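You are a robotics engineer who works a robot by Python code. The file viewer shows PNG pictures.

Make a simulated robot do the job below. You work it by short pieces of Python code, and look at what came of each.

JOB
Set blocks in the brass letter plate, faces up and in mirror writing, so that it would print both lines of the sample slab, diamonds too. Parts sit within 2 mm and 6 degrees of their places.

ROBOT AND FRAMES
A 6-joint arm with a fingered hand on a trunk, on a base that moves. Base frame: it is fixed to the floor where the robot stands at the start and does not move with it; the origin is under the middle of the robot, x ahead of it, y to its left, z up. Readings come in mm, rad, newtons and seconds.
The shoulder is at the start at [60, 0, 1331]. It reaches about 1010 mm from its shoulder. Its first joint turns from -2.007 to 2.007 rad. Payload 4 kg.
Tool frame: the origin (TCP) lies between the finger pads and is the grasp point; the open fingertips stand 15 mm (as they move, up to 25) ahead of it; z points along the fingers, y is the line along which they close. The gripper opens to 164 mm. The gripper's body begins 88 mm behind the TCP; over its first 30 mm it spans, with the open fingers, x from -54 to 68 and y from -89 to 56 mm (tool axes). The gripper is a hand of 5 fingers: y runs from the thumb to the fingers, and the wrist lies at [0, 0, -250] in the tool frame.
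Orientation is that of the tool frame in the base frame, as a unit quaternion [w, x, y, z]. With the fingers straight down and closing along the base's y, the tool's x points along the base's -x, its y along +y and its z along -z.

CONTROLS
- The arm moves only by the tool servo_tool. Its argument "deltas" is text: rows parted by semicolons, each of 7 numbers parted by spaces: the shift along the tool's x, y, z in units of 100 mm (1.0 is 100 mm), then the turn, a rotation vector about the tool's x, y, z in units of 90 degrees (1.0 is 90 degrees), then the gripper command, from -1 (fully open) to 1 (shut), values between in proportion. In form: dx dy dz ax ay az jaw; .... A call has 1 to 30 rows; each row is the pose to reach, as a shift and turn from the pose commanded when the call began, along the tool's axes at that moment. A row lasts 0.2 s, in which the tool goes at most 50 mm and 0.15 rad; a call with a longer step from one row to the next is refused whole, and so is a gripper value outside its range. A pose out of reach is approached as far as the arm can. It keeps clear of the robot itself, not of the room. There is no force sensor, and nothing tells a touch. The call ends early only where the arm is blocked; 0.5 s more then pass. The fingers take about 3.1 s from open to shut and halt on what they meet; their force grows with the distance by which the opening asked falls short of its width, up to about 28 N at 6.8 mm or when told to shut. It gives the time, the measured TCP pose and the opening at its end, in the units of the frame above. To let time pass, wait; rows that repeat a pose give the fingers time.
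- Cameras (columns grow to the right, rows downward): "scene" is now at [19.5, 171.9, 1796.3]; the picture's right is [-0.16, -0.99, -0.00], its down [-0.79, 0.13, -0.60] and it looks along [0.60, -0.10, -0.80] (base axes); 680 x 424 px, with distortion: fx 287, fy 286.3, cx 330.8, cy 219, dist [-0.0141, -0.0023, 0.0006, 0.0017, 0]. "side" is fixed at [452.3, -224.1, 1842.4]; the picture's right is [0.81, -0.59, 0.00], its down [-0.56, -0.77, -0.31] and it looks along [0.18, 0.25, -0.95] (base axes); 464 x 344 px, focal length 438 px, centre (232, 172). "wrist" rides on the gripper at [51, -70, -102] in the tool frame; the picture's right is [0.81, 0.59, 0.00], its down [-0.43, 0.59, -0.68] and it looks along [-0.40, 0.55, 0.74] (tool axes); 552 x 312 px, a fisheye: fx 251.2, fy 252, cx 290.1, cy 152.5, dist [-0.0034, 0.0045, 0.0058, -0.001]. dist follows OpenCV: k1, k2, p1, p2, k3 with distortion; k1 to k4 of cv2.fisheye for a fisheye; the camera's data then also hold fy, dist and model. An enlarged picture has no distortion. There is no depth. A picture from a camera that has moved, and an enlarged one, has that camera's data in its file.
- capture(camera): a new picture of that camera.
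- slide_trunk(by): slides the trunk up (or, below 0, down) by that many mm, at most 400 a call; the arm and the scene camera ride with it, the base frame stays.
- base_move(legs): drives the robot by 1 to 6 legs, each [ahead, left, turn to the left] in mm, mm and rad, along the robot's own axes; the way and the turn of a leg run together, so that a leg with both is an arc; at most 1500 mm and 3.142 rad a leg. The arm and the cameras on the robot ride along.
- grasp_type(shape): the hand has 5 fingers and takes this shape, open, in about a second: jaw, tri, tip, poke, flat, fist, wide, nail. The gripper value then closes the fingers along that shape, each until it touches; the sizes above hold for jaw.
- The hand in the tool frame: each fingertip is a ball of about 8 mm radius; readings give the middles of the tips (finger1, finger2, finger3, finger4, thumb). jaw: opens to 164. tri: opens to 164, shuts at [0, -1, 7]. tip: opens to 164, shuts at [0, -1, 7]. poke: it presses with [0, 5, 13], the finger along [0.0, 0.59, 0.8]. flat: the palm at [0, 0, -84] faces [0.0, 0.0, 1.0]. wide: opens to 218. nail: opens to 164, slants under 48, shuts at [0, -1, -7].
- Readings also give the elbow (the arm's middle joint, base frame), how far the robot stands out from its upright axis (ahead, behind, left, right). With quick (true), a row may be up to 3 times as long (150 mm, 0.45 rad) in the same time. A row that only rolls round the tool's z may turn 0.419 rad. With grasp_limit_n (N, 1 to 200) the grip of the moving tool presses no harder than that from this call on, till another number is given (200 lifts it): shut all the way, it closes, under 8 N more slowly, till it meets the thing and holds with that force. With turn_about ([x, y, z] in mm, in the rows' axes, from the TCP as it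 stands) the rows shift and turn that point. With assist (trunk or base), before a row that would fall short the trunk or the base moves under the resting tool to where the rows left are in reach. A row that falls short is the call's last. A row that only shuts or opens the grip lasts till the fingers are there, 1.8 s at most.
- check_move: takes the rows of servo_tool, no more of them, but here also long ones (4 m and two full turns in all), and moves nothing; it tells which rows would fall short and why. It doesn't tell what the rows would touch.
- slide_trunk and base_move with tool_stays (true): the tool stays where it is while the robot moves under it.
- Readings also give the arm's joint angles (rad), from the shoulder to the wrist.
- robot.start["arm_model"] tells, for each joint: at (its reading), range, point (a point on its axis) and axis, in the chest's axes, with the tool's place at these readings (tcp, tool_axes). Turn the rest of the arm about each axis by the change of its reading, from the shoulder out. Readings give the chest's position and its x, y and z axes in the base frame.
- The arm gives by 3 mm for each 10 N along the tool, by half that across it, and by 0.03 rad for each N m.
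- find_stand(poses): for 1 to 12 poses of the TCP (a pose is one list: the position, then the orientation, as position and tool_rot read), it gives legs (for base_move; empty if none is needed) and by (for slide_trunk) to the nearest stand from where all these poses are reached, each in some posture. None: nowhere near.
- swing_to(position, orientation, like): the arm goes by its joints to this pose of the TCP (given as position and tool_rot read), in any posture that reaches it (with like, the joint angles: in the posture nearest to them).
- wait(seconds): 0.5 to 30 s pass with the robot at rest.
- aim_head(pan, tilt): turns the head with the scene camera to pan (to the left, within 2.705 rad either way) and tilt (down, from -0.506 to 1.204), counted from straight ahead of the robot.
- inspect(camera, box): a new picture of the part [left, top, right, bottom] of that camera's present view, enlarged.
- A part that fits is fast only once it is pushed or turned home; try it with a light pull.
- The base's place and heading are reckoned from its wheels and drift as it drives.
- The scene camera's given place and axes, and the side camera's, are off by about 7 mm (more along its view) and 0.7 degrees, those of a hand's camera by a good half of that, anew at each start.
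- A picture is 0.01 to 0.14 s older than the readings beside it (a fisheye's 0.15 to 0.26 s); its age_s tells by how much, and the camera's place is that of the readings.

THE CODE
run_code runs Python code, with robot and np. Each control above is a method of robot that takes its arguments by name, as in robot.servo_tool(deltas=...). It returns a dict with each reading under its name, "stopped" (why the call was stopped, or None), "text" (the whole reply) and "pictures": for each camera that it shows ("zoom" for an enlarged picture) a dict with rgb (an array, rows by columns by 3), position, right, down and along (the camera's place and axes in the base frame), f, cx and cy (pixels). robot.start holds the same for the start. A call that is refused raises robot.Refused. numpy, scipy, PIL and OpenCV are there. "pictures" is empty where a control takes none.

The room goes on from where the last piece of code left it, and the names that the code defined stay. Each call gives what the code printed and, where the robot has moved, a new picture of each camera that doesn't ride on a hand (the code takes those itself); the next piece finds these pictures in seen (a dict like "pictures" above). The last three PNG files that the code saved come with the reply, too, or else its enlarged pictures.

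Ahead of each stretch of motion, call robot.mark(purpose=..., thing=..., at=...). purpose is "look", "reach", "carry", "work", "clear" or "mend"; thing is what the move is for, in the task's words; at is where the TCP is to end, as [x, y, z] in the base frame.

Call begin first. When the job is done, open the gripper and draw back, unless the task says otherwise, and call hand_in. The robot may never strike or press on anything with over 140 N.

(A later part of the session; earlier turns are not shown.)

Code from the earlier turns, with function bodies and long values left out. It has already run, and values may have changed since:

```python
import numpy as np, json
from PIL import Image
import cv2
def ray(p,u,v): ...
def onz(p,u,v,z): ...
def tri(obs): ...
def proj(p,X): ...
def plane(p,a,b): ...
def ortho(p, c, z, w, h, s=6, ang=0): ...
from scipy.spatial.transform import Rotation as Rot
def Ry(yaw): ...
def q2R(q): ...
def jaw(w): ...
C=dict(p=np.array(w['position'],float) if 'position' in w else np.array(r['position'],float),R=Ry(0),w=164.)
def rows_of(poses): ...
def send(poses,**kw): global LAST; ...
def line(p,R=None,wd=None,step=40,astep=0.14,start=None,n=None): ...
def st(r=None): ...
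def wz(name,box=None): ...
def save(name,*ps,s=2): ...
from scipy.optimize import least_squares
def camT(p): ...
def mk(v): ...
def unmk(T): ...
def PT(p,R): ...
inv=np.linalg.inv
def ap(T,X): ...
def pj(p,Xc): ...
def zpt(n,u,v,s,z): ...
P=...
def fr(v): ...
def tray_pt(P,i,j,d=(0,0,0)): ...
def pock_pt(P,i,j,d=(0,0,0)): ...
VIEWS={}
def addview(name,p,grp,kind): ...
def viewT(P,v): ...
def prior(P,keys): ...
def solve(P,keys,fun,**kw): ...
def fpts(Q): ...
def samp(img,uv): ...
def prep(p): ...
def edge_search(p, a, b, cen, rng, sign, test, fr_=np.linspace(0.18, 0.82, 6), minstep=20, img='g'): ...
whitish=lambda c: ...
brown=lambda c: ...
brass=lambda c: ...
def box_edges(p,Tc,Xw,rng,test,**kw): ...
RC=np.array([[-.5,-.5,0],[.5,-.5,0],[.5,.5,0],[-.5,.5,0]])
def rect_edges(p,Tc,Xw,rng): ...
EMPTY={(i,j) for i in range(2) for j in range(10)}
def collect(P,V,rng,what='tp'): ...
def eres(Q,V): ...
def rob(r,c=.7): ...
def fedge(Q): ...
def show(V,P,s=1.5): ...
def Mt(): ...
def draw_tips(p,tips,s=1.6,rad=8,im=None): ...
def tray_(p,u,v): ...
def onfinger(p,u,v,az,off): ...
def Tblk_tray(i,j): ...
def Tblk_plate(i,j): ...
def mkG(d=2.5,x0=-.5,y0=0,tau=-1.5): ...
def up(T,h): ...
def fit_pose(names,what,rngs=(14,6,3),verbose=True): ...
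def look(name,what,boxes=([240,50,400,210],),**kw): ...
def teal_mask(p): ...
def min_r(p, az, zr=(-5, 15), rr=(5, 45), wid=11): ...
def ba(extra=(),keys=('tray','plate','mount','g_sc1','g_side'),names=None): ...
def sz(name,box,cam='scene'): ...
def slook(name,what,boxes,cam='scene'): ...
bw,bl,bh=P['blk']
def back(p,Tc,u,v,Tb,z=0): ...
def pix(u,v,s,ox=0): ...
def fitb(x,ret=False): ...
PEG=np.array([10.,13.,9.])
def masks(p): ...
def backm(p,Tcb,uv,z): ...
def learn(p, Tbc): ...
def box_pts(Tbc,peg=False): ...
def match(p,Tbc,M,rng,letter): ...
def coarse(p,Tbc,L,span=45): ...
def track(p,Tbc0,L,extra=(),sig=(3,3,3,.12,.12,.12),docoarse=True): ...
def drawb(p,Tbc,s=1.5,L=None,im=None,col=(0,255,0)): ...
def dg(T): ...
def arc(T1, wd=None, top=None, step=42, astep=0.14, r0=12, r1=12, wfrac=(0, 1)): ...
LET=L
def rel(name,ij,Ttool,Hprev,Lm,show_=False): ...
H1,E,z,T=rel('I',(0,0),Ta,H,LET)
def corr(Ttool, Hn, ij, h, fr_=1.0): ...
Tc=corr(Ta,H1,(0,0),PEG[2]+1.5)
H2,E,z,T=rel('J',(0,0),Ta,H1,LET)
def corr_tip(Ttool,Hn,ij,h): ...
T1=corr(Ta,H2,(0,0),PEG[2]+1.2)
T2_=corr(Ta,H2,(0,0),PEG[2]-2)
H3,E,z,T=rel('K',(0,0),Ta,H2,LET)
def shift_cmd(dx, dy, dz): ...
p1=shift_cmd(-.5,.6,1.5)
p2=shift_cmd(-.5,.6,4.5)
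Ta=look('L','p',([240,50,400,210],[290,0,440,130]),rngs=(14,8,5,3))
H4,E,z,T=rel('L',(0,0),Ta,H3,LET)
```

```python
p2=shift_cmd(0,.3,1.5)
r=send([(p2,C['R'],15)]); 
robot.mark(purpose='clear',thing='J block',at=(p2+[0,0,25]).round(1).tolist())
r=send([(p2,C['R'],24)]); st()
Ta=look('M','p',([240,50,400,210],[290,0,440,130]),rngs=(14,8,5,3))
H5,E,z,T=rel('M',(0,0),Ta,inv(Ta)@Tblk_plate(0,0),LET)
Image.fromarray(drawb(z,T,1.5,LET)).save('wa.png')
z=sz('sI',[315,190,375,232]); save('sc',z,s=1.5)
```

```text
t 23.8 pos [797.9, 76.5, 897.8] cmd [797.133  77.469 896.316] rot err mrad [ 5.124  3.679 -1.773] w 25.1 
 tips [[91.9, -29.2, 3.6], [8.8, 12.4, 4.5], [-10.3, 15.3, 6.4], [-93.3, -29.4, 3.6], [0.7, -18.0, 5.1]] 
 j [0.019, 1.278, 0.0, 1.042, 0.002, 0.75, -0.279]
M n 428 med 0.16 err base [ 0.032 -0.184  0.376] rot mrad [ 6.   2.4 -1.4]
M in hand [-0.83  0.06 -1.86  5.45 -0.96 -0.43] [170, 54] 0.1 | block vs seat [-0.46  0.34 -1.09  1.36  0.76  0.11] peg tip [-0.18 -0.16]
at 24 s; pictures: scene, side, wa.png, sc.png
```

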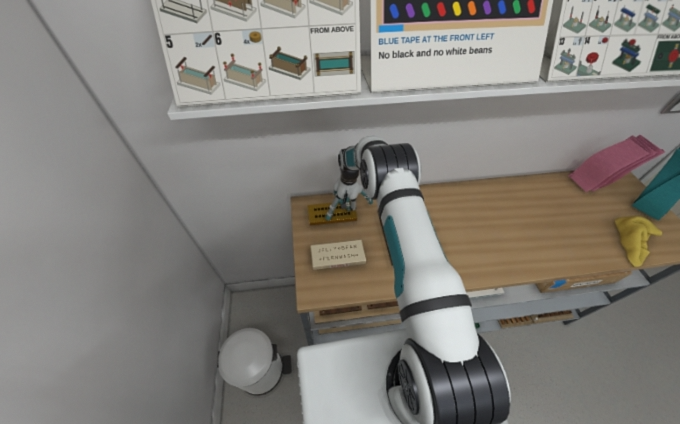

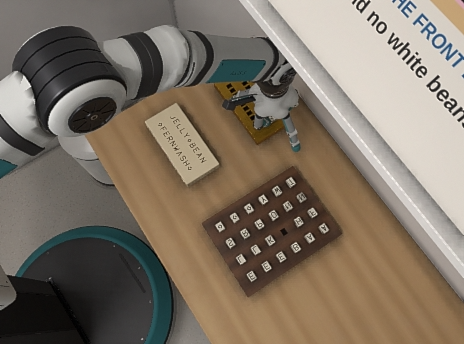

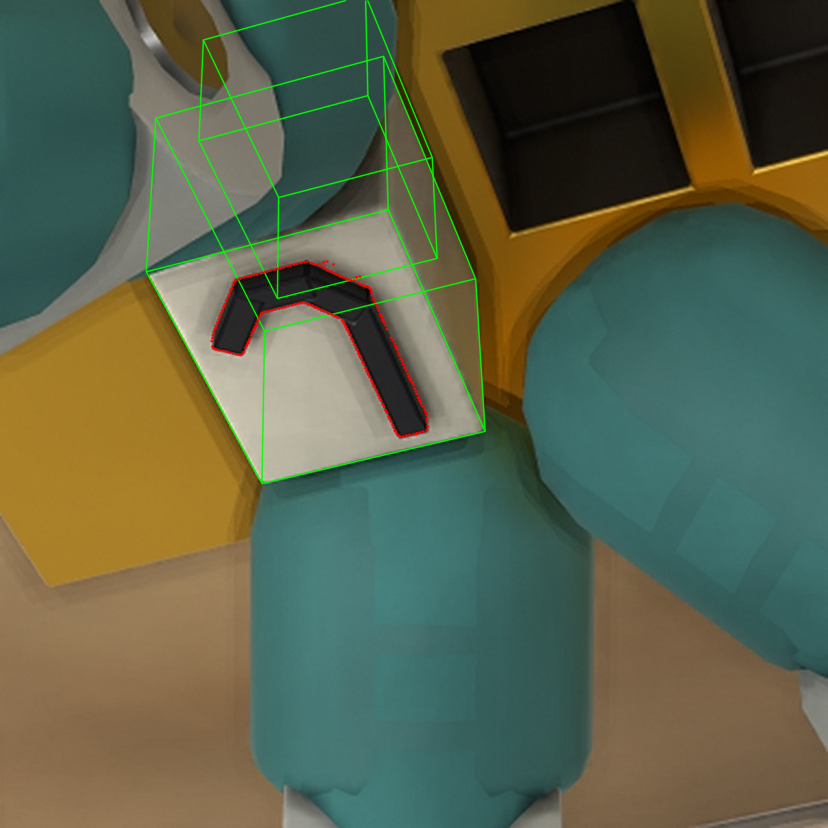

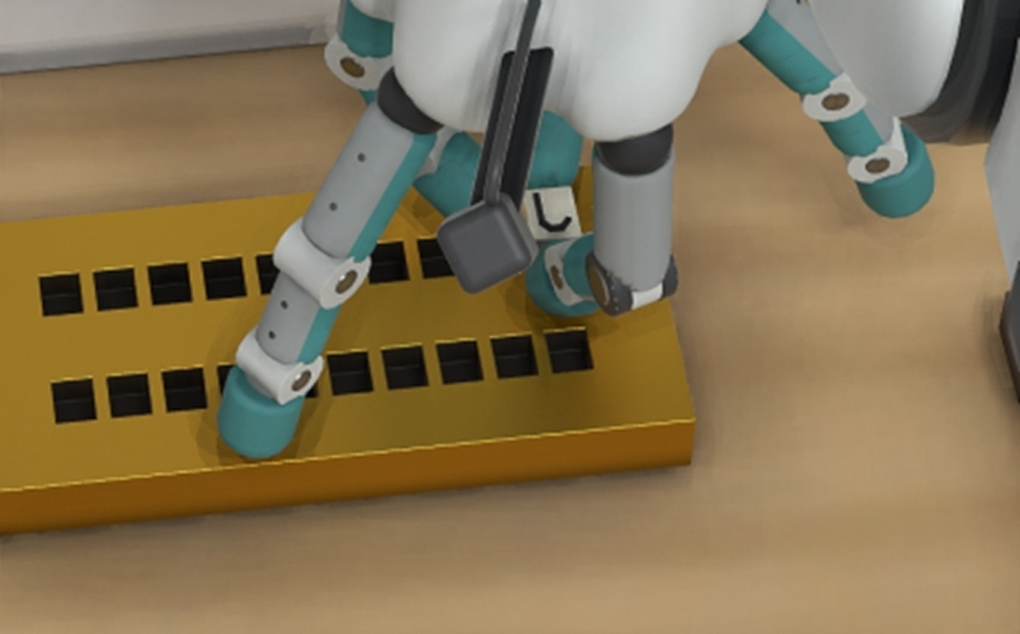

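```python
Ta=look('N','p',([240,50,400,210],[290,0,440,130]),rngs=(14,8,5,3))
H5,E,z,T=rel('N',(0,0),Ta,inv(Ta)@Tblk_plate(0,0),LET)
V=VIEWS['N_1']; Tc=viewT(P,V)
im=show(V,P,2)
for dep,col in ((8,(0,255,255)),(9,(0,255,0)),(10,(255,0,255))):
    for j in (1,3,5):
        for i in (0,1):
            if (j//2+i)%3!=dep-8: continue
            uv=pj(V['p'],ap(inv(Tc),pock_pt(P,i,j,RC*[*P['pk'],0]+[0,0,-dep])))
            cv2.polylines(im,[(((uv+.5)*2-.5)*16).astype(np.int32)],True,col,1,cv2.LINE_AA,4)
im=np.clip(255*(im/255.)**.55,0,255).astype(np.uint8)
Image.fromarray(im).save('wb.png')
save('wa',wz('N_all'),s=2)
```

```text
N n 428 med 0.16 err base [ 0.032 -0.184  0.376] rot mrad [ 6.   2.4 -1.4]
N in hand [-0.83  0.07 -1.85  5.45 -0.96 -0.43] [173, 54] 0.1 | block vs seat [-0.46  0.35 -1.09  1.36  0.76  0.1 ] peg tip [-0.18 -0.16]
at 24 s; pictures: wb.png, wa.png
```

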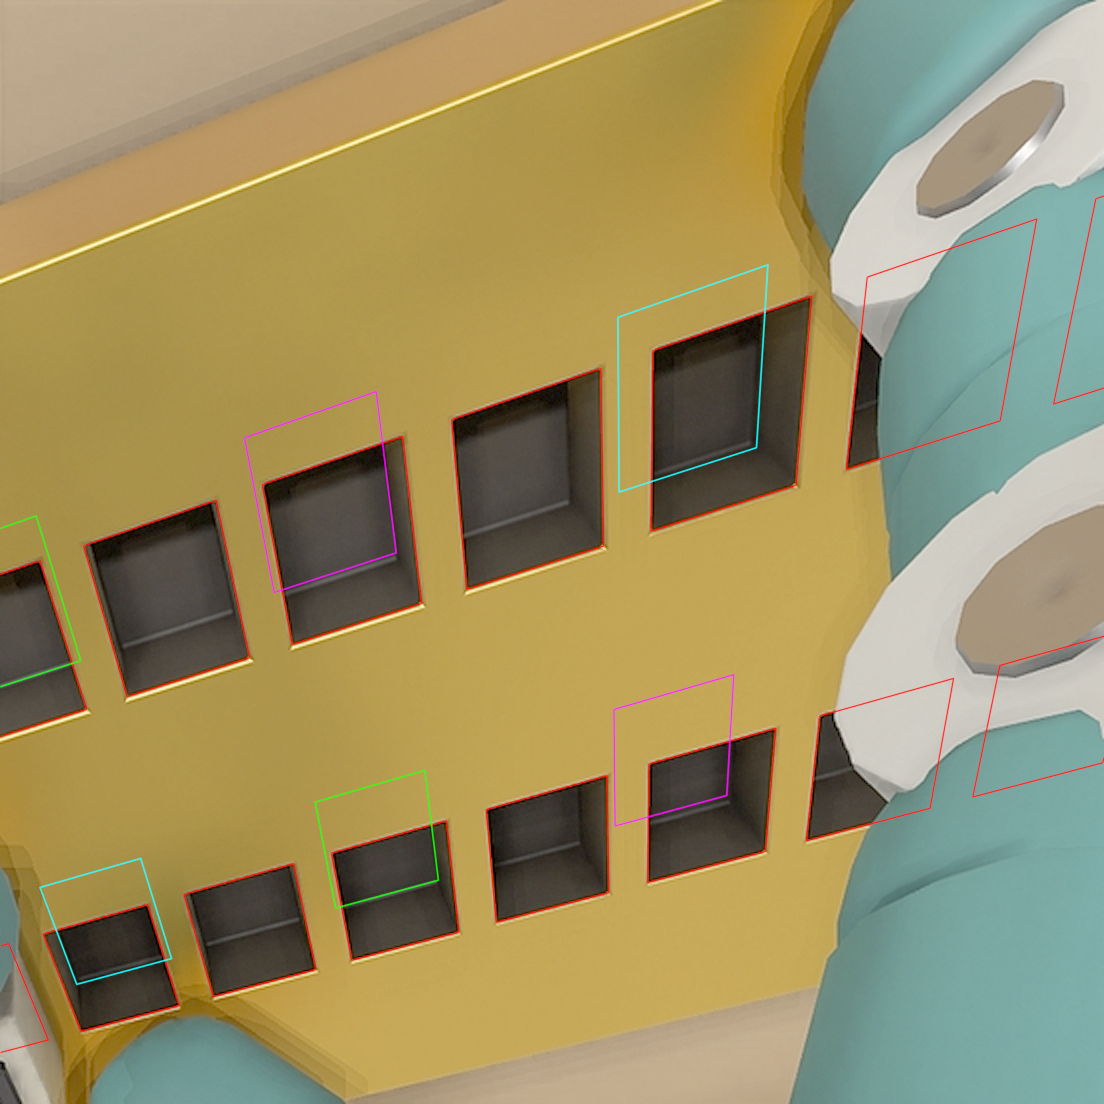

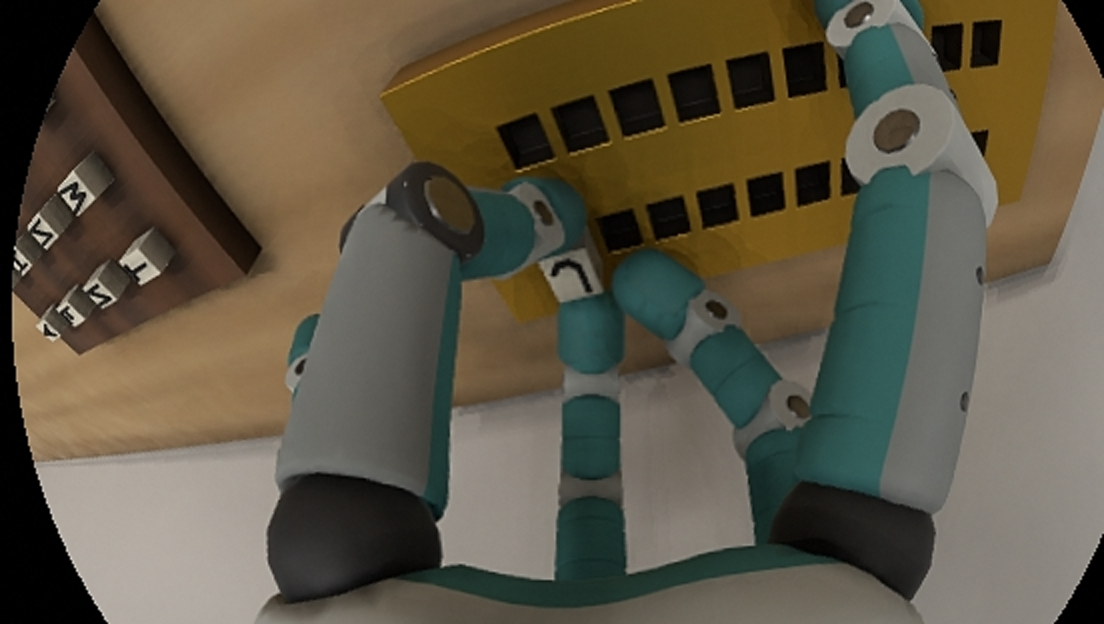

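```python
EMPTY.discard((0,0)); PLACED={(0,0):dict(ch='J',L=LET)}
G=mkG(d=3.0,x0=-.5,tau=-2.5)
WOPEN=21
def goto_pick(ij,ch,h=0,top=928,e=np.array([0,0,.4])):
    Tg=Tblk_tray(*ij)@G; T=up(Tg,h); T[:3,3]-=e
    robot.mark(purpose='reach',thing=ch+' block in the tray',at=Tg[:3,3].round(1).tolist())
    rows=arc(T,wd=WOPEN,top=top,wfrac=(0,.3))
    return send(rows)
rows=[(C['p']+[0,0,5],C['R'],24),(C['p']+[0,0,14],C['R'],24)]
r=send(rows); st()
r=goto_pick((3,3),'E',h=14); st()
Ta=look('O','t',([240,50,400,210],[200,0,350,130]))
print('tool in block frame',dg(inv(Tblk_tray(3,3))@Ta),'wanted',dg(inv(Tblk_tray(3,3))@up(Tblk_tray(3,3)@G,14)))
def check_plate(name,keys=None,draw=True):
    Vs=slook(name,'p',[[300,195,366,236],[326,198,362,221],[303,199,339,222]])
    Vd=slook(name+'d','p',[[205,55,300,150],[215,62,292,119],[220,92,297,149]],'side')
    return Vs,Vd
Vs,Vd=check_plate('cp1')
Tq=inv(viewT(P,Vs[1]))@Tblk_plate(0,0); Td=inv(viewT(P,Vd[2]))@Tblk_plate(0,0)
Image.fromarray(drawb(Vs[1]['p'],Tq,2)[100:600,700:1300]).save('sc.png')
Image.fromarray(drawb(Vd[2]['p'],Td,3)[250:750,700:1300]).save('sd.png')
```

```text
t 24.6 pos [797.0, 78.0, 911.9] cmd [797.133  77.469 910.316] rot err mrad [ 5.124  3.679 -1.773] w 23.7 
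 tips [[107.2, -34.6, -5.8], [10.9, 14.5, 5.8], [-10.8, 16.2, 6.7], [-107.3, -34.9, -6.7], [0.0, -20.4, 5.9]] 
 j [0.019, 1.244, 0.0, 1.068, 0.002, 0.756, -0.279]
t 28.9 pos [617.0, -195.1, 907.1] cmd [ 616.847 -196.39   904.974] rot err mrad [ 5.037  5.842 -3.378] w 21.8 
 tips [[112.6, -36.8, -10.7], [10.9, 14.5, 5.8], [-10.0, 15.6, 5.8], [-112.3, -35.5, -9.4], [0.5, -18.9, 6.2]] 
 j [0.503, 1.075, 0.0, 1.449, -0.028, 0.663, 0.841]
O n 163 med 0.16 err base [-0.057 -0.256  0.721] rot mrad [ 1.   3.6 -3.6]
tool in block frame [  5.23   0.26 -18.08   0.47  -2.68 -17.79] wanted [  5.27   0.   -17.75   0.39  -2.48 -18.  ]
cp1 1207 0.1919200869380261 [-1.791  5.69  18.213  0.001  0.004  0.008]
cp1d 1143 0.11565044999567475 [3.609 0.944 4.197 0.001 0.003 0.003]
at 29 s; pictures: scene, side, sc.png, sd.png
```

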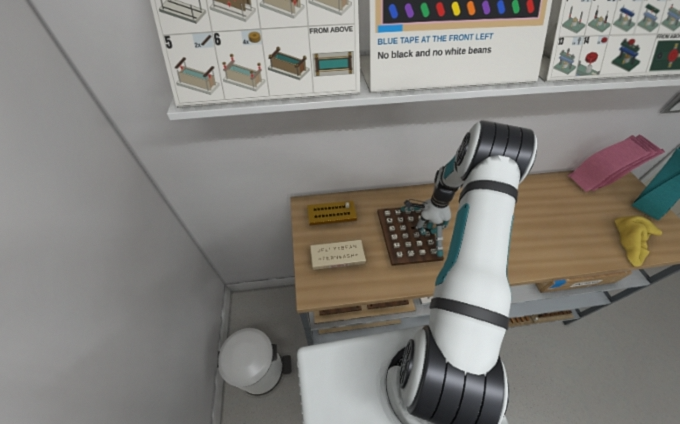

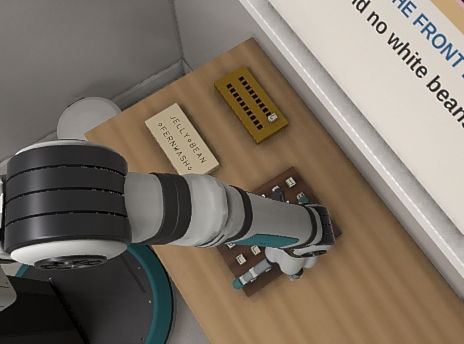

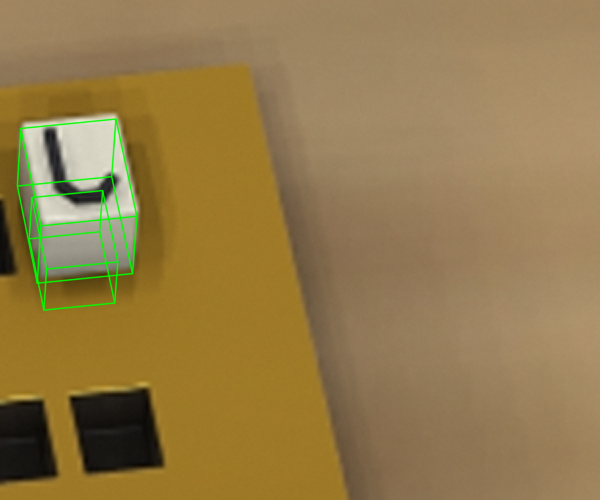

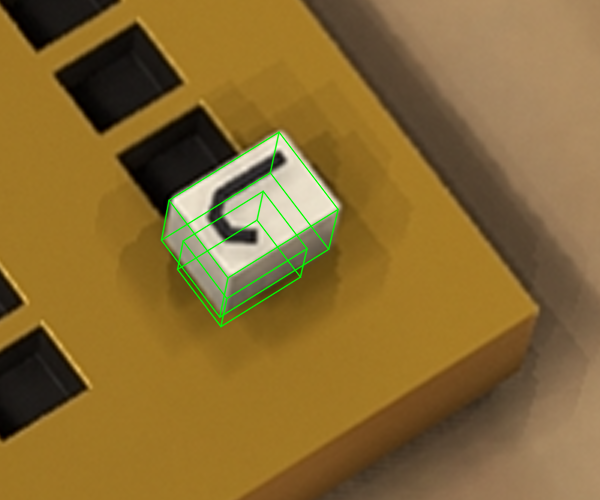

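```python
PEG=np.array([10.,13.,9.6]); CNT=[0]
def nm(s): CNT[0]+=1; return '%s%d'%(s,CNT[0])
TBOX=([240,50,400,210],[200,0,350,130])
def fit_block_xy(p,Tbc):
    T=Tbc
    for rng in (7,4,2):
        X,e,n=match(p,T,box_pts(T),rng,False)
        f=lambda x: np.r_[rob(((pj(p,ap(T@mk([x[0],x[1],0,0,0,x[2]]),X))-e)*n).sum(1),.7),x/[.3,.3,.03]]
        x=least_squares(f,np.zeros(3),x_scale=[1,1,.1]).x; T=T@mk([x[0],x[1],0,0,0,x[2]])
    return T
def at_block(ij):
    global LET,HREF,ZREF,TAREF
    n=nm('t'); Ta=look(n,'t',TBOX,verbose=False); TAREF=Ta
    ZREF=wz(n+'_z',[255,105,335,185])
    T0=inv(Ta@Mt())@Tblk_tray(*ij); T=fit_block_xy(ZREF,T0)
    LET=learn(ZREF,T); HREF=Mt()@T
    print(n,'tool err',(Ta[:3,3]-C['p']).round(2),'block off its place',dg(inv(T0)@T),'block vs plan',dg(G@HREF),'letter pts',len(LET['X']))
    return T
def inhand(Hprev,tag=''):
    z=wz(nm('h'),[255,105,335,185]); T,inf=track(z,inv(Mt())@Hprev,LET,sig=(1.5,1.5,1.5,.08,.08,.08)); Hn=Mt()@T
    print(tag,'in hand',dg(G@Hn),inf['n'],inf['med']); return Hn,z,T
Tg=Tblk_tray(3,3)@G; e=Ta[:3,3]-C['p']
r=send(line(Tg[:3,3]-e,Tg[:3,:3],WOPEN,n=2)); st()
T=at_block((3,3)); im0=drawb(ZREF,T,1.5,LET)
r=send([(C['p'],C['R'],15)],grasp_limit_n=6); st()
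Hc,z,T=inhand(HREF,'closed'); im1=drawb(z,T,1.5,LET)
Image.fromarray(np.hstack([im0,im1])).save('wa.png')
```

```text
t 29.7 pos [615.9, -195.3, 892.1] cmd [ 616.905 -196.134  890.653] rot err mrad [ 5.037  5.842 -3.378] w 21.9 
 tips [[112.6, -36.8, -10.7], [10.9, 14.5, 5.8], [-10.0, 15.6, 5.8], [-112.3, -35.5, -9.4], [0.5, -18.9, 6.2]] 
 j [0.504, 1.108, 0.0, 1.428, -0.028, 0.649, 0.841]
t1 tool err [-0.01  0.8   2.25] block off its place [ 0.01 -0.01  0.   -0.   -0.   -0.03] block vs plan [ 0.05  1.06  1.55  0.02  0.21 -0.19] letter pts 505
t 30.6 pos [615.5, -195.1, 891.9] cmd [ 616.905 -196.134  890.653] rot err mrad [ 5.037  5.842 -3.378] w 20.2 
 tips [[104.2, -34.0, -2.7], [7.3, 9.7, 3.4], [-9.3, 14.2, 5.2], [-102.6, -33.3, -1.5], [-0.1, -15.8, 5.3]] 
 j [0.504, 1.108, 0.0, 1.428, -0.028, 0.649, 0.841]
closed in hand [ 0.75  1.29 -1.33  1.53 -0.87 -1.23] [438, 24] 0.06
at 31 s; pictures: scene, side, wa.png
```

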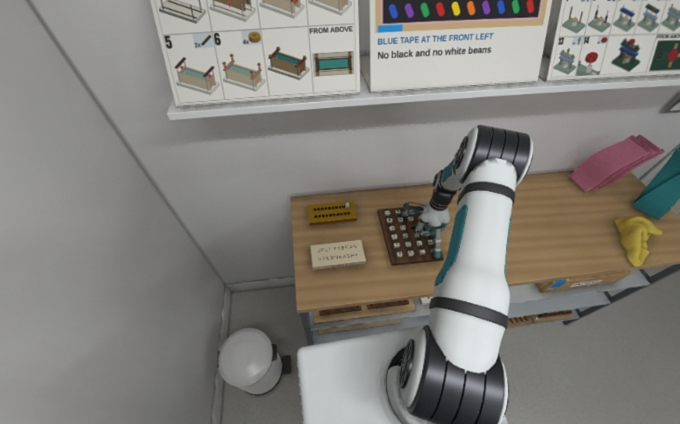

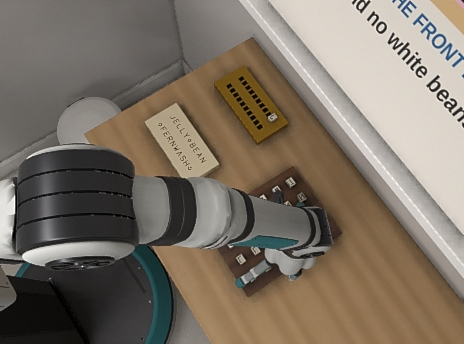

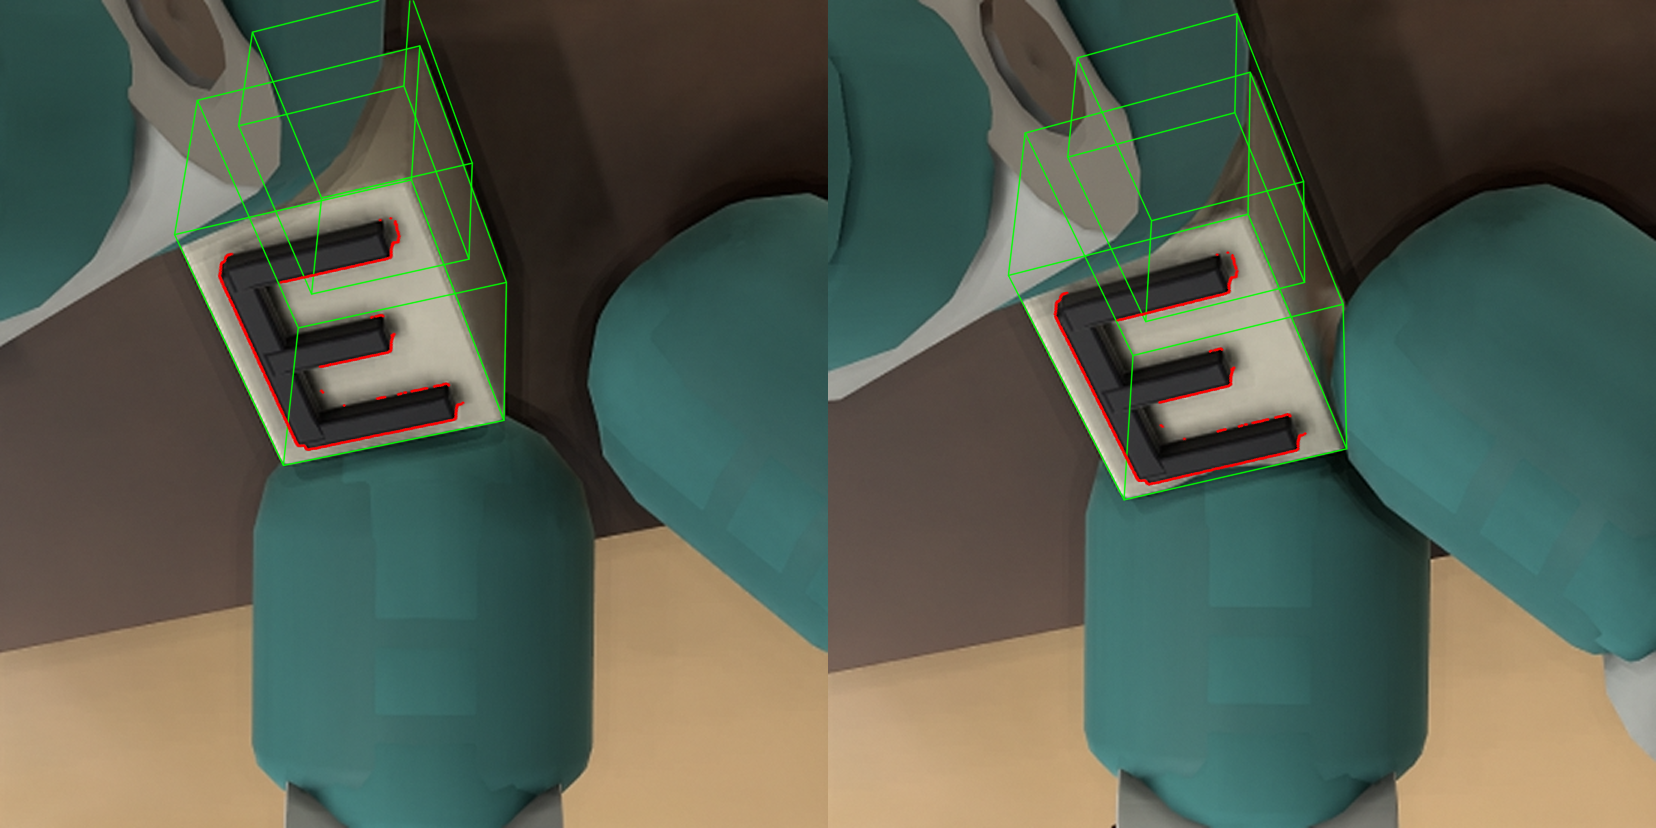

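```python
def arc(T1,wd=None,top=None,step=42,astep=.145,wfrac=(0,1),rise=None):
    p0=C['p'].copy();p1=T1[:3,3];R0_=C['R'];rv=Rot.from_matrix(R0_.T@T1[:3,:3]).as_rotvec(); w0=C['w']; wd=w0 if wd is None else wd
    top=max(p0[2],p1[2]) if top is None else top
    D=np.linalg.norm((p1-p0)[:2]); n=int(np.ceil(max(D/step,np.linalg.norm(rv)/astep,1)))
    def steps(N): w_=np.r_[.35,np.ones(N),.6,.15]; return np.cumsum(w_)/w_.sum()
    t=steps(max(n-1,0))
    # the turn runs at its own even pace and is done by the last crossing row
    out=[]
    def P_(f,z,fr=None):
        g=np.clip((f-wfrac[0])/(wfrac[1]-wfrac[0]),0,1)
        return (np.r_[(p0+(p1-p0)*f)[:2],z],R0_@Rot.from_rotvec(rv*f).as_matrix(),w0+(wd-w0)*g)
    for h in (rise or []): out.append(P_(0,p0[2]+h))
    for k,f in enumerate(t):
        z=top
        if k==0 and rise: z=max(top-3,p0[2]+rise[-1])
        if k==len(t)-1: z=max(p1[2],top-4)
        out.append(P_(f,z))
    h=top-4-p1[2]
    for f in ((.6,.2,.03,0) if h>20 else (.3,.04,0)): out.append(P_(1,p1[2]+f*max(h,0)))
    return out
def glide(T,fs=(.6,.95,1)):
    p0=C['p'];rv=Rot.from_matrix(C['R'].T@T[:3,:3]).as_rotvec()
    return [(p0+(T[:3,3]-p0)*f,C['R']@Rot.from_rotvec(rv*f).as_matrix(),C['w']) for f in fs]
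def lg(p):
    if 'lg' not in p: prep(p); p['lg']=(100*np.log(p['g']+25)).astype(np.float32)
    return p['lg']
def learn(p,Tbc):
    masks(p); g=p['g']; l=lg(p); Tcb=inv(Tbc)
    gx=cv2.Sobel(l,cv2.CV_32F,1,0)/8; gy=cv2.Sobel(l,cv2.CV_32F,0,1)/8
    E=cv2.Canny((gx*8).astype(np.int16),(gy*8).astype(np.int16),70,120,L2gradient=True); v,u=np.nonzero(E); uv=np.c_[u,v].astype(float)
    n=np.c_[gx[v,u],gy[v,u]]; n/=np.linalg.norm(n,axis=1,keepdims=True)+1e-9
    X=backm(p,Tcb,uv,-.5); gw=np.percentile(g[(abs(X[:,0])<bw/2).nonzero()[0][:1],:],50)
    ok=(abs(X[:,0])<bw/2-.6)&(abs(X[:,1])<bl/2-.6)&(samp(g,uv-2.5*n)<70)&(samp(g,uv+4*n)>85)&~p['teal'][v,u]
    uv,n=uv[ok],n[ok]
    s=np.arange(-3,3.01,.25); pr=samp(l,uv[:,None]+s[None,:,None]*n[:,None]); d=pr[:,8:]-pr[:,:-8]
    w=np.clip(d-.5*d.max(1,keepdims=True),0,None); uv=uv+n*((w@s[4:-4])/w.sum(1))[:,None]
    X0=backm(p,Tcb,uv,0); X1=backm(p,Tcb,uv+n,0); tg=backm(p,Tcb,uv+np.c_[-n[:,1],n[:,0]],0)-X0
    tg/=np.linalg.norm(tg,axis=1,keepdims=True); N=np.c_[tg[:,1],-tg[:,0],0*tg[:,0]]; N*=np.sign(((X1-X0)*N).sum(1))[:,None]
    z=np.where(N@Tcb[:3,3]>0,0,-1.)
    X=backm(p,Tcb,uv,z); k=np.arange(len(X))[::max(1,len(X)//240)]
    return dict(X=X[k],N=N[k],T=tg[k])
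def match(p,Tbc,M,rng,letter):
    masks(p); g=p['g']; im=lg(p) if letter else g
    uv=pj(p,ap(Tbc,M['X'])); t=pj(p,ap(Tbc,M['X']+.1*M['T']))-uv; t/=np.linalg.norm(t,axis=1,keepdims=True)
    n=np.c_[t[:,1],-t[:,0]]; n*=np.sign(((pj(p,ap(Tbc,M['X']+.1*M['N']))-uv)*n).sum(1))[:,None]
    s=np.arange(-rng-2,rng+2.01,.25); pr=np.mean([samp(im,uv[:,None]+k*t[:,None]+s[None,:,None]*n[:,None]) for k in(-1,0,1)],0)
    d=(pr[:,8:]-pr[:,:-8])*(1 if letter else -1); ss=s[4:-4]; k=(d*(1-.3*abs(ss)/(rng+1))).argmax(1); m=d[np.arange(len(k)),k]
    w=np.clip(d-.5*m[:,None],0,None)*(abs(np.arange(len(ss))[None]-k[:,None])<=4); e=uv+n*((w@ss)/(w.sum(1)+1e-9))[:,None]
    ok=(m>(25 if letter else 14))&(k>2)&(k<len(ss)-3)&(e>6).all(1)&(e<np.array(g.shape[::-1])-7).all(1)
    tl=p['teal'].astype(np.float32)
    if letter: ok&=(samp(g,e-2.5*n)<75)&(samp(g,e+4*n)>75)&(samp(tl,e)<.3)
    else: ok&=(samp(tl,e-6*n)<.3)&(samp(g,e-3*n)>70)
    return M['X'][ok],e[ok],n[ok]
LET=learn(ZREF,inv(Mt())@HREF); print(len(LET['X']))
Hc,z,T=inhand(Hc,'closed')
PBOX=([240,50,400,210],[290,0,440,130])
def carry(ij,ch,Hn,hov=5,dx=.5):
    Tt=up(Tblk_plate(*ij)@mk([dx,0,0,0,0,0]),PEG[2]+hov)@inv(Hn)
    robot.mark(purpose='carry',thing=ch+' block',at=(up(Tblk_plate(*ij),1)@inv(Hn))[:3,3].round(1).tolist())
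    return send(arc(Tt,top=928,rise=[4,12,26]))
def meas(ij,Hprev,first=False,boxes=None):
    n=nm('p'); Ta=look(n,'p',boxes or PBOX,rngs=(20,10,5,3) if first else (12,6,3),verbose=False)
    z=wz(n+'_z',[255,105,335,185])
    T,inf=track(z,inv(Mt())@Hprev,LET,sig=(1.5,1.5,1.5,.08,.08,.08)); Hn=Mt()@T
    E=inv(Tblk_plate(*ij))@Ta@Hn; tip=ap(E,[0,0,bh+PEG[2]])-[0,0,bh]
    print(n,'tool err',(Ta[:3,3]-C['p']).round(2),'in hand',dg(G@Hn),inf['n'],inf['med'],'\n    block',dg(E),'peg tip',tip.round(2))
    global IMZ; IMZ=drawb(z,T,1.3,LET)
    return Ta,Hn,E,tip
r=carry((0,1),'E',Hc); st()
Ta,Hn,E,tip=meas((0,1),Hc,True)
Image.fromarray(IMZ).save('wa.png')
```

```text
254
closed in hand [ 0.77  1.22 -1.41  1.6  -0.86 -1.22] [232, 25] 0.06
t 35.4 pos [796.3, 92.6, 911.1] cmd [796.467  91.477 909.923] rot err mrad [ 0.749 -2.083  1.668] w 19.4 
 tips [[88.7, -28.9, 5.8], [7.0, 10.5, 3.5], [-9.3, 12.8, 5.8], [-88.9, -29.2, 4.1], [0.2, -16.4, 6.3]] 
 j [-0.012, 1.278, 0.0, 0.998, -0.04, 0.838, -0.211]
p4 tool err [ 0.49  0.45 -0.2 ] in hand [ 0.46  0.72 -1.37  0.89  0.33  0.32] [192, 33] 0.08 
    block [  0.68  -0.03 -14.34  -0.76   1.31   1.46] peg tip [ 1.18  0.27 -4.74]
at 35 s; pictures: scene, side, wa.png
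```

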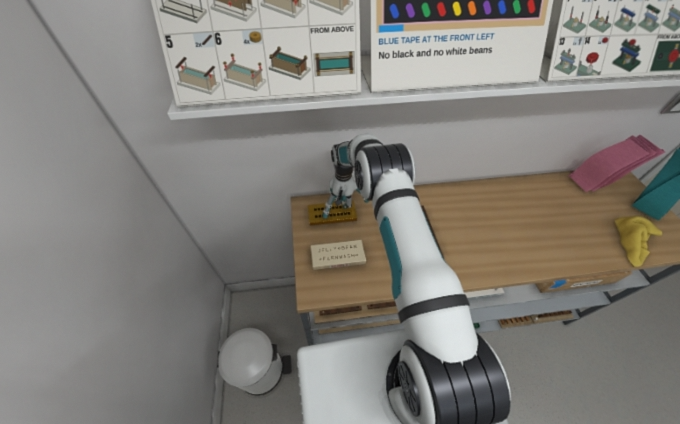

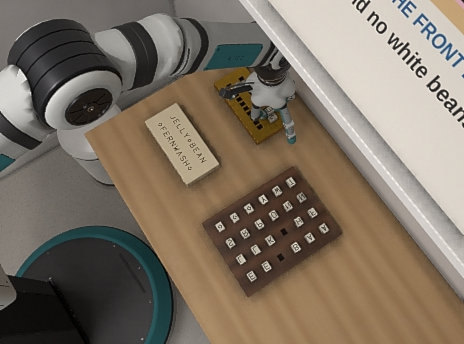

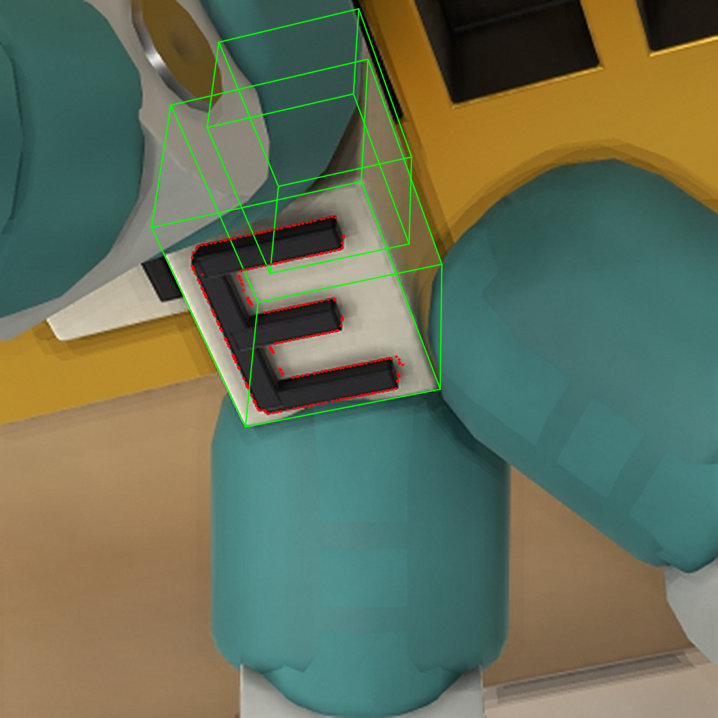

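```python
def aim(Ta,Hn,ij,tipz,rot=0.,off=(0,-.1)):
    # command that brings the peg's tip to the pocket's middle, tipz above the rim; rot: share of the tilt to take out
    Ts=Tblk_plate(*ij); B=Ta@Hn; rv=Rot.from_matrix(Ts[:3,:3]@B[:3,:3].T).as_rotvec()*rot
    dR=Rot.from_rotvec(rv).as_matrix(); tip=ap(B,[0,0,bh+PEG[2]]); want=ap(Ts,[off[0],off[1],bh-tipz])
    pn=want+dR@(Ta[:3,3]-tip)
    return PT(C['p']+pn-Ta[:3,3],dR@C['R'])
T=aim(Ta,Hn,(0,1),1.0); print('step',T[:3,3]-C['p'])
r=send(glide(T)); Ta,Hn,E,tip=meas((0,1),Hn)
```

```text
step [-0.421 -1.158 -3.744]
p5 tool err [-0.5  -0.08  0.73] in hand [ 0.46  0.71 -1.37  0.89  0.34  0.33] [186, 35] 0.08 
    block [ -1.07  -1.37 -11.52  -0.72   1.32   1.48] peg tip [-0.57 -1.08 -1.93]
at 36 s; pictures: scene, side, 140_zoom.png, 141_zoom.png, 142_zoom.png
```

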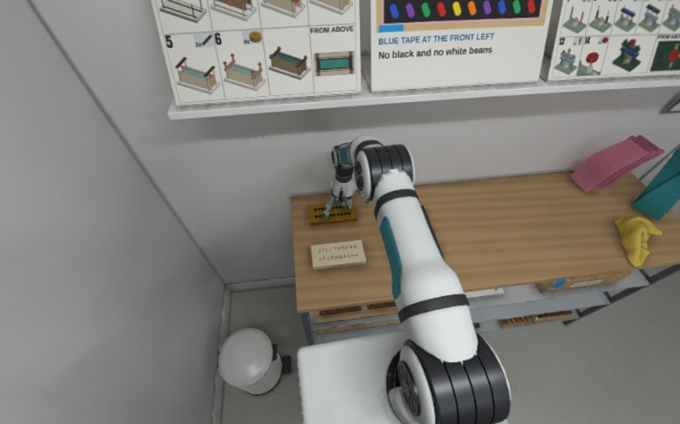

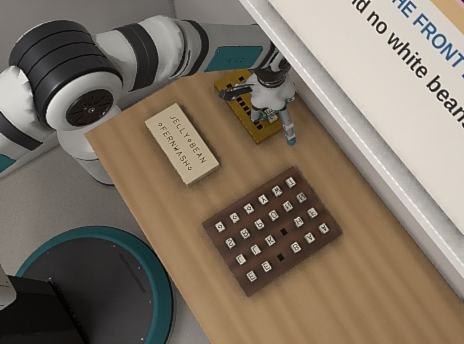

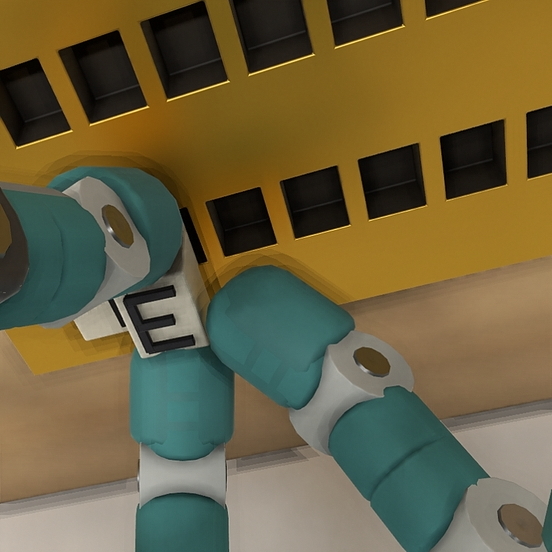

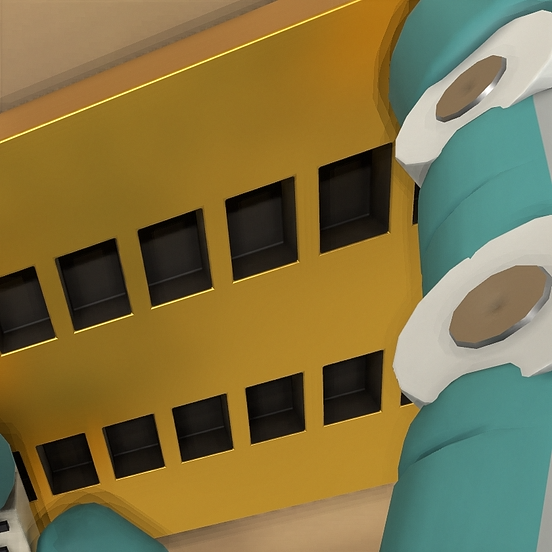

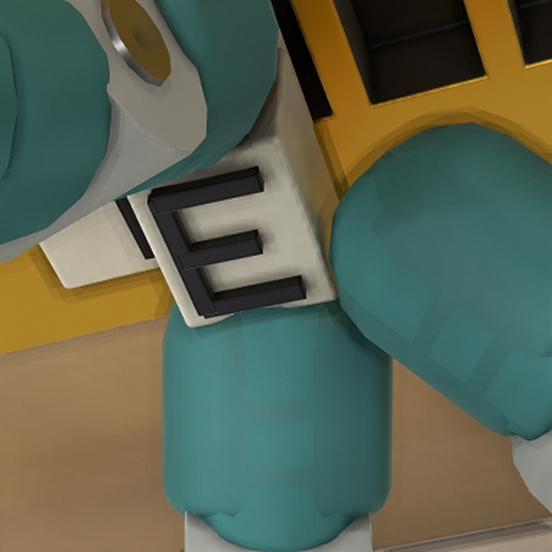

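```python
T=aim(Ta,Hn,(0,1),0.8); print('step',T[:3,3]-C['p'])
r=send(glide(T,(.9,1))); Ta,Hn,E,tip=meas((0,1),Hn); st()
Image.fromarray(IMZ).save('wa.png')
```

```text
step [ 1.01   0.526 -1.128]
p6 tool err [-0.44 -0.44  0.83] in hand [ 0.47  0.7  -1.39  0.91  0.32  0.33] [190, 35] 0.07 
    block [ -0.85  -0.32 -10.51  -0.73   1.3    1.48] peg tip [-0.36 -0.03 -0.91]
t 36.8 pos [795.6, 92.2, 908.3] cmd [797.056  90.845 905.05 ] rot err mrad [ 0.718 -2.036  4.474] w 19.4 
 tips [[88.7, -28.9, 5.8], [7.0, 10.5, 3.5], [-9.3, 12.8, 5.8], [-88.9, -29.2, 4.1], [0.2, -16.4, 6.3]] 
 j [-0.01, 1.286, 0.0, 0.993, -0.04, 0.834, -0.213]
at 37 s; pictures: scene, side, wa.png
```

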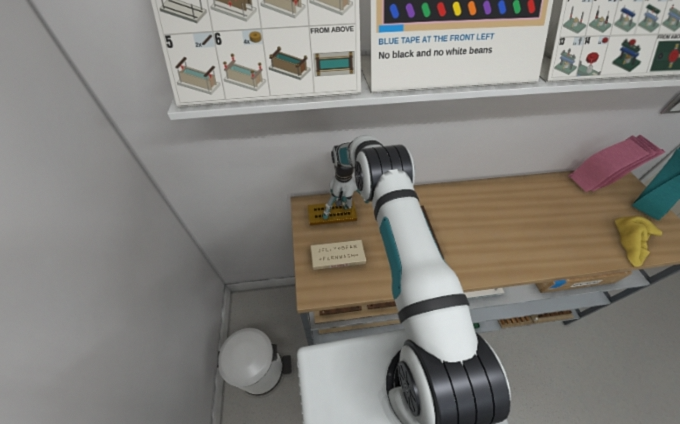

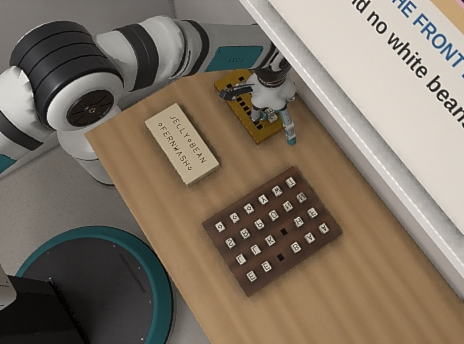

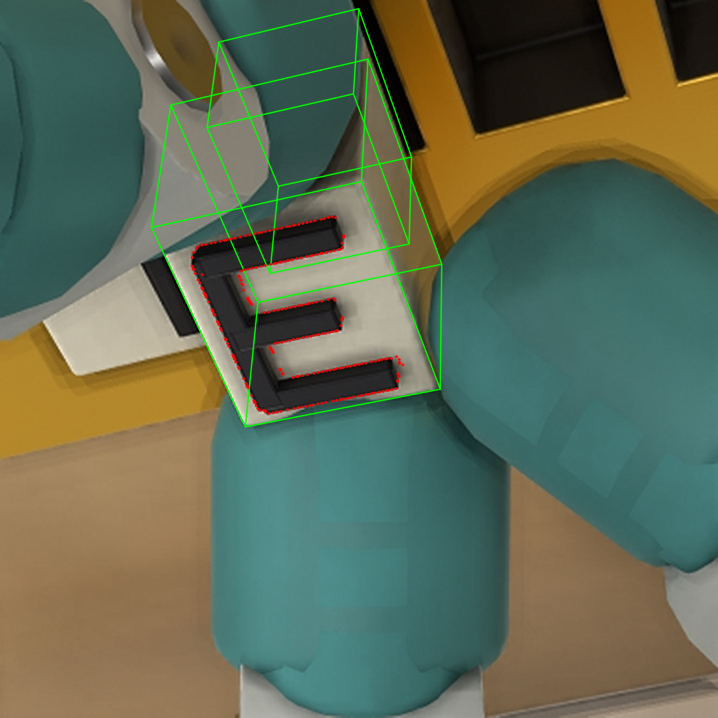

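```python
def lower(Ta,Hn,ij,depth):
    T0=aim(Ta,Hn,ij,0.3); T1=aim(Ta,Hn,ij,-depth)
    rows=[(T0[:3,3],T0[:3,:3],C['w'])]+[(T0[:3,3]+(T1[:3,3]-T0[:3,3])*f,T1[:3,:3],C['w']) for f in (.4,.92,1)]
    return send(rows)
r=lower(Ta,Hn,(0,1),3.); Ta,Hn,E,tip=meas((0,1),Hn); st()
Image.fromarray(IMZ).save('wa.png')
```

```text
p7 tool err [-0.2   0.17  2.19] in hand [ 0.5   0.66 -1.45  1.03 -0.25  0.29] [184, 35] 0.08 
    block [ 0.16 -0.21 -8.02 -0.61  0.71  1.44] peg tip [0.43 0.02 1.57]
t 37.7 pos [796.4, 93.1, 903.1] cmd [797.004  91.208 901.135] rot err mrad [ 0.718 -2.036  4.474] w 19.4 
 tips [[88.7, -28.9, 5.8], [7.0, 10.5, 3.5], [-9.3, 12.8, 5.8], [-88.9, -29.2, 4.1], [0.2, -16.4, 6.3]] 
 j [-0.012, 1.297, 0.0, 0.983, -0.04, 0.834, -0.211]
at 38 s; pictures: scene, side, wa.png
```

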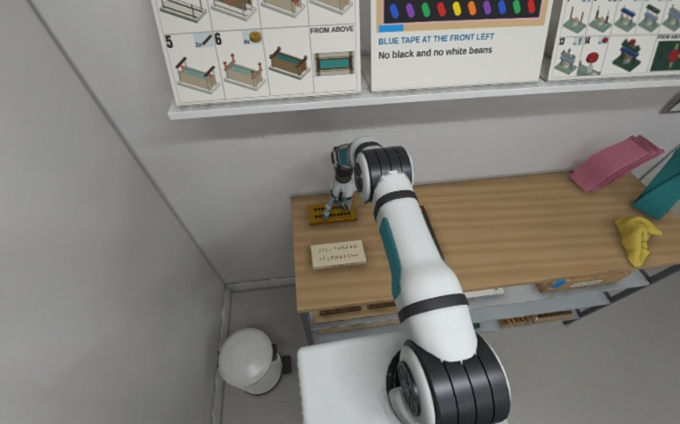

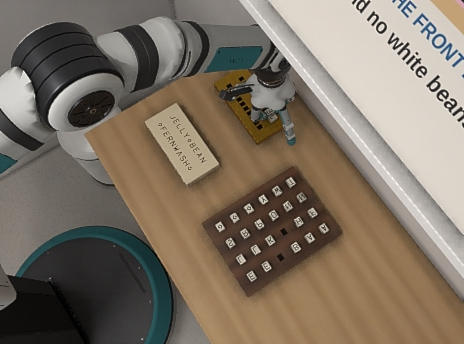

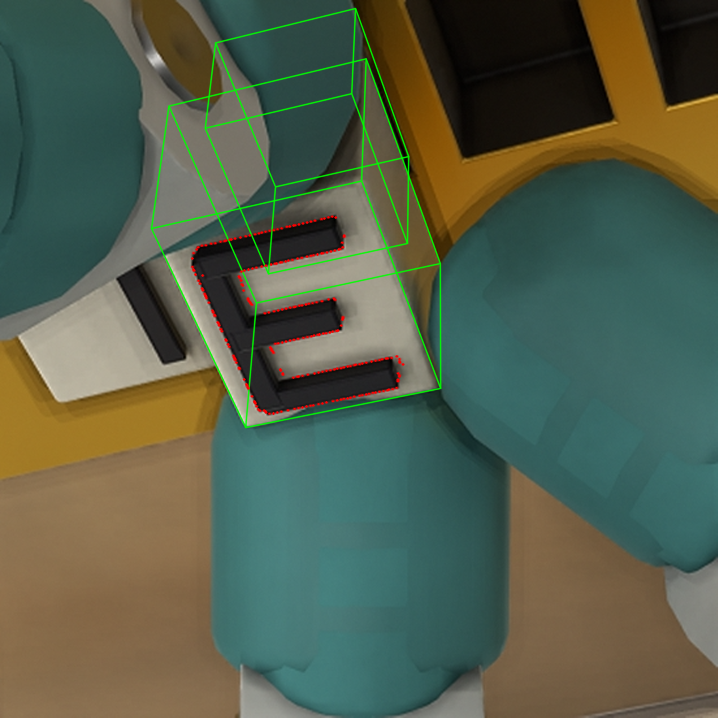

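```python
d=Tblk_plate(0,0)[:3,:3]@np.array([-.2,0,3.2])
r=send(glide(PT(C['p']+d,C['R']),(.6,.97,1))); Ta,Hn,E,tip=meas((0,1),Hn); st()
Image.fromarray(IMZ).save('wa.png')
```

```text
p8 tool err [-0.16 -0.04  0.2 ] in hand [ 0.46  0.72 -1.36  1.01  0.27  0.31] [187, 35] 0.07 
    block [-0.3  -0.1  -2.75 -0.65  1.19  1.46] peg tip [0.16 0.15 6.85]
t 38.6 pos [795.9, 91.1, 900.5] cmd [796.995  91.008 897.935] rot err mrad [ 0.718 -2.036  4.474] w 19.4 
 tips [[88.7, -28.9, 5.8], [7.0, 10.5, 3.5], [-9.3, 12.8, 5.8], [-88.9, -29.2, 4.1], [0.2, -16.4, 6.3]] 
 j [-0.012, 1.306, 0.0, 0.977, -0.04, 0.831, -0.211]
at 39 s; pictures: scene, side, wa.png
```

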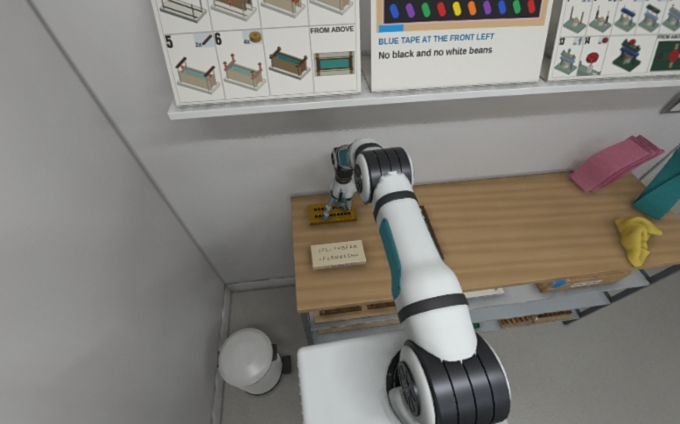

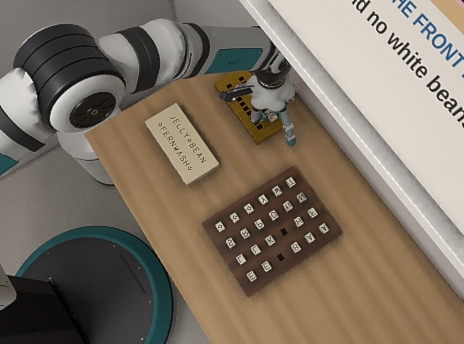

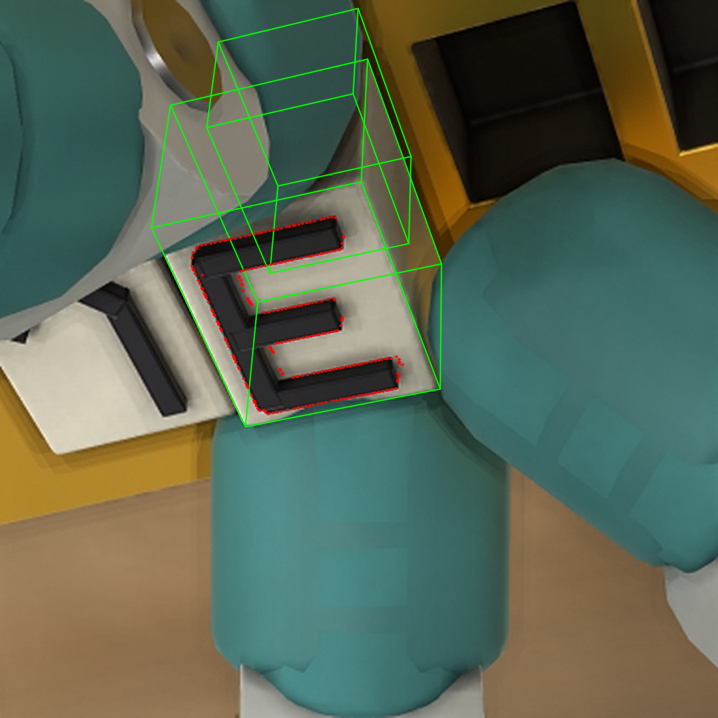

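```python
def release(ij,ch,w=24):
    robot.mark(purpose='clear',thing=ch+' block',at=(C['p']+[0,0,28]).round(1).tolist())
    r=send([(C['p'],C['R'],w)])
    EMPTY.discard(ij); PLACED[ij]=dict(ch=ch,L=LET)
    Ta,Hn_,E,tip=meas(ij,Hn)
    PLACED[ij]['E']=E
    return E
E=release((0,1),'E'); st()
Image.fromarray(IMZ).save('wa.png')
```

```text
p9 tool err [-0.13 -0.02  0.34] in hand [ 0.52  0.43  0.68  1.41 -0.85  0.29] [225, 52] 0.07 
    block [-0.18 -0.3  -0.84 -0.25  0.09  1.46] peg tip [-0.14 -0.2   8.76]
t 39.7 pos [795.9, 91.1, 900.6] cmd [796.995  91.008 897.935] rot err mrad [ 0.718 -2.036  4.474] w 23.2 
 tips [[95.0, -31.7, 2.1], [9.1, 12.5, 4.3], [-11.0, 14.8, 6.0], [-93.2, -30.5, 1.8], [0.3, -18.4, 6.0]] 
 j [-0.012, 1.306, 0.0, 0.977, -0.04, 0.831, -0.211]
at 40 s; pictures: scene, side, wa.png
```

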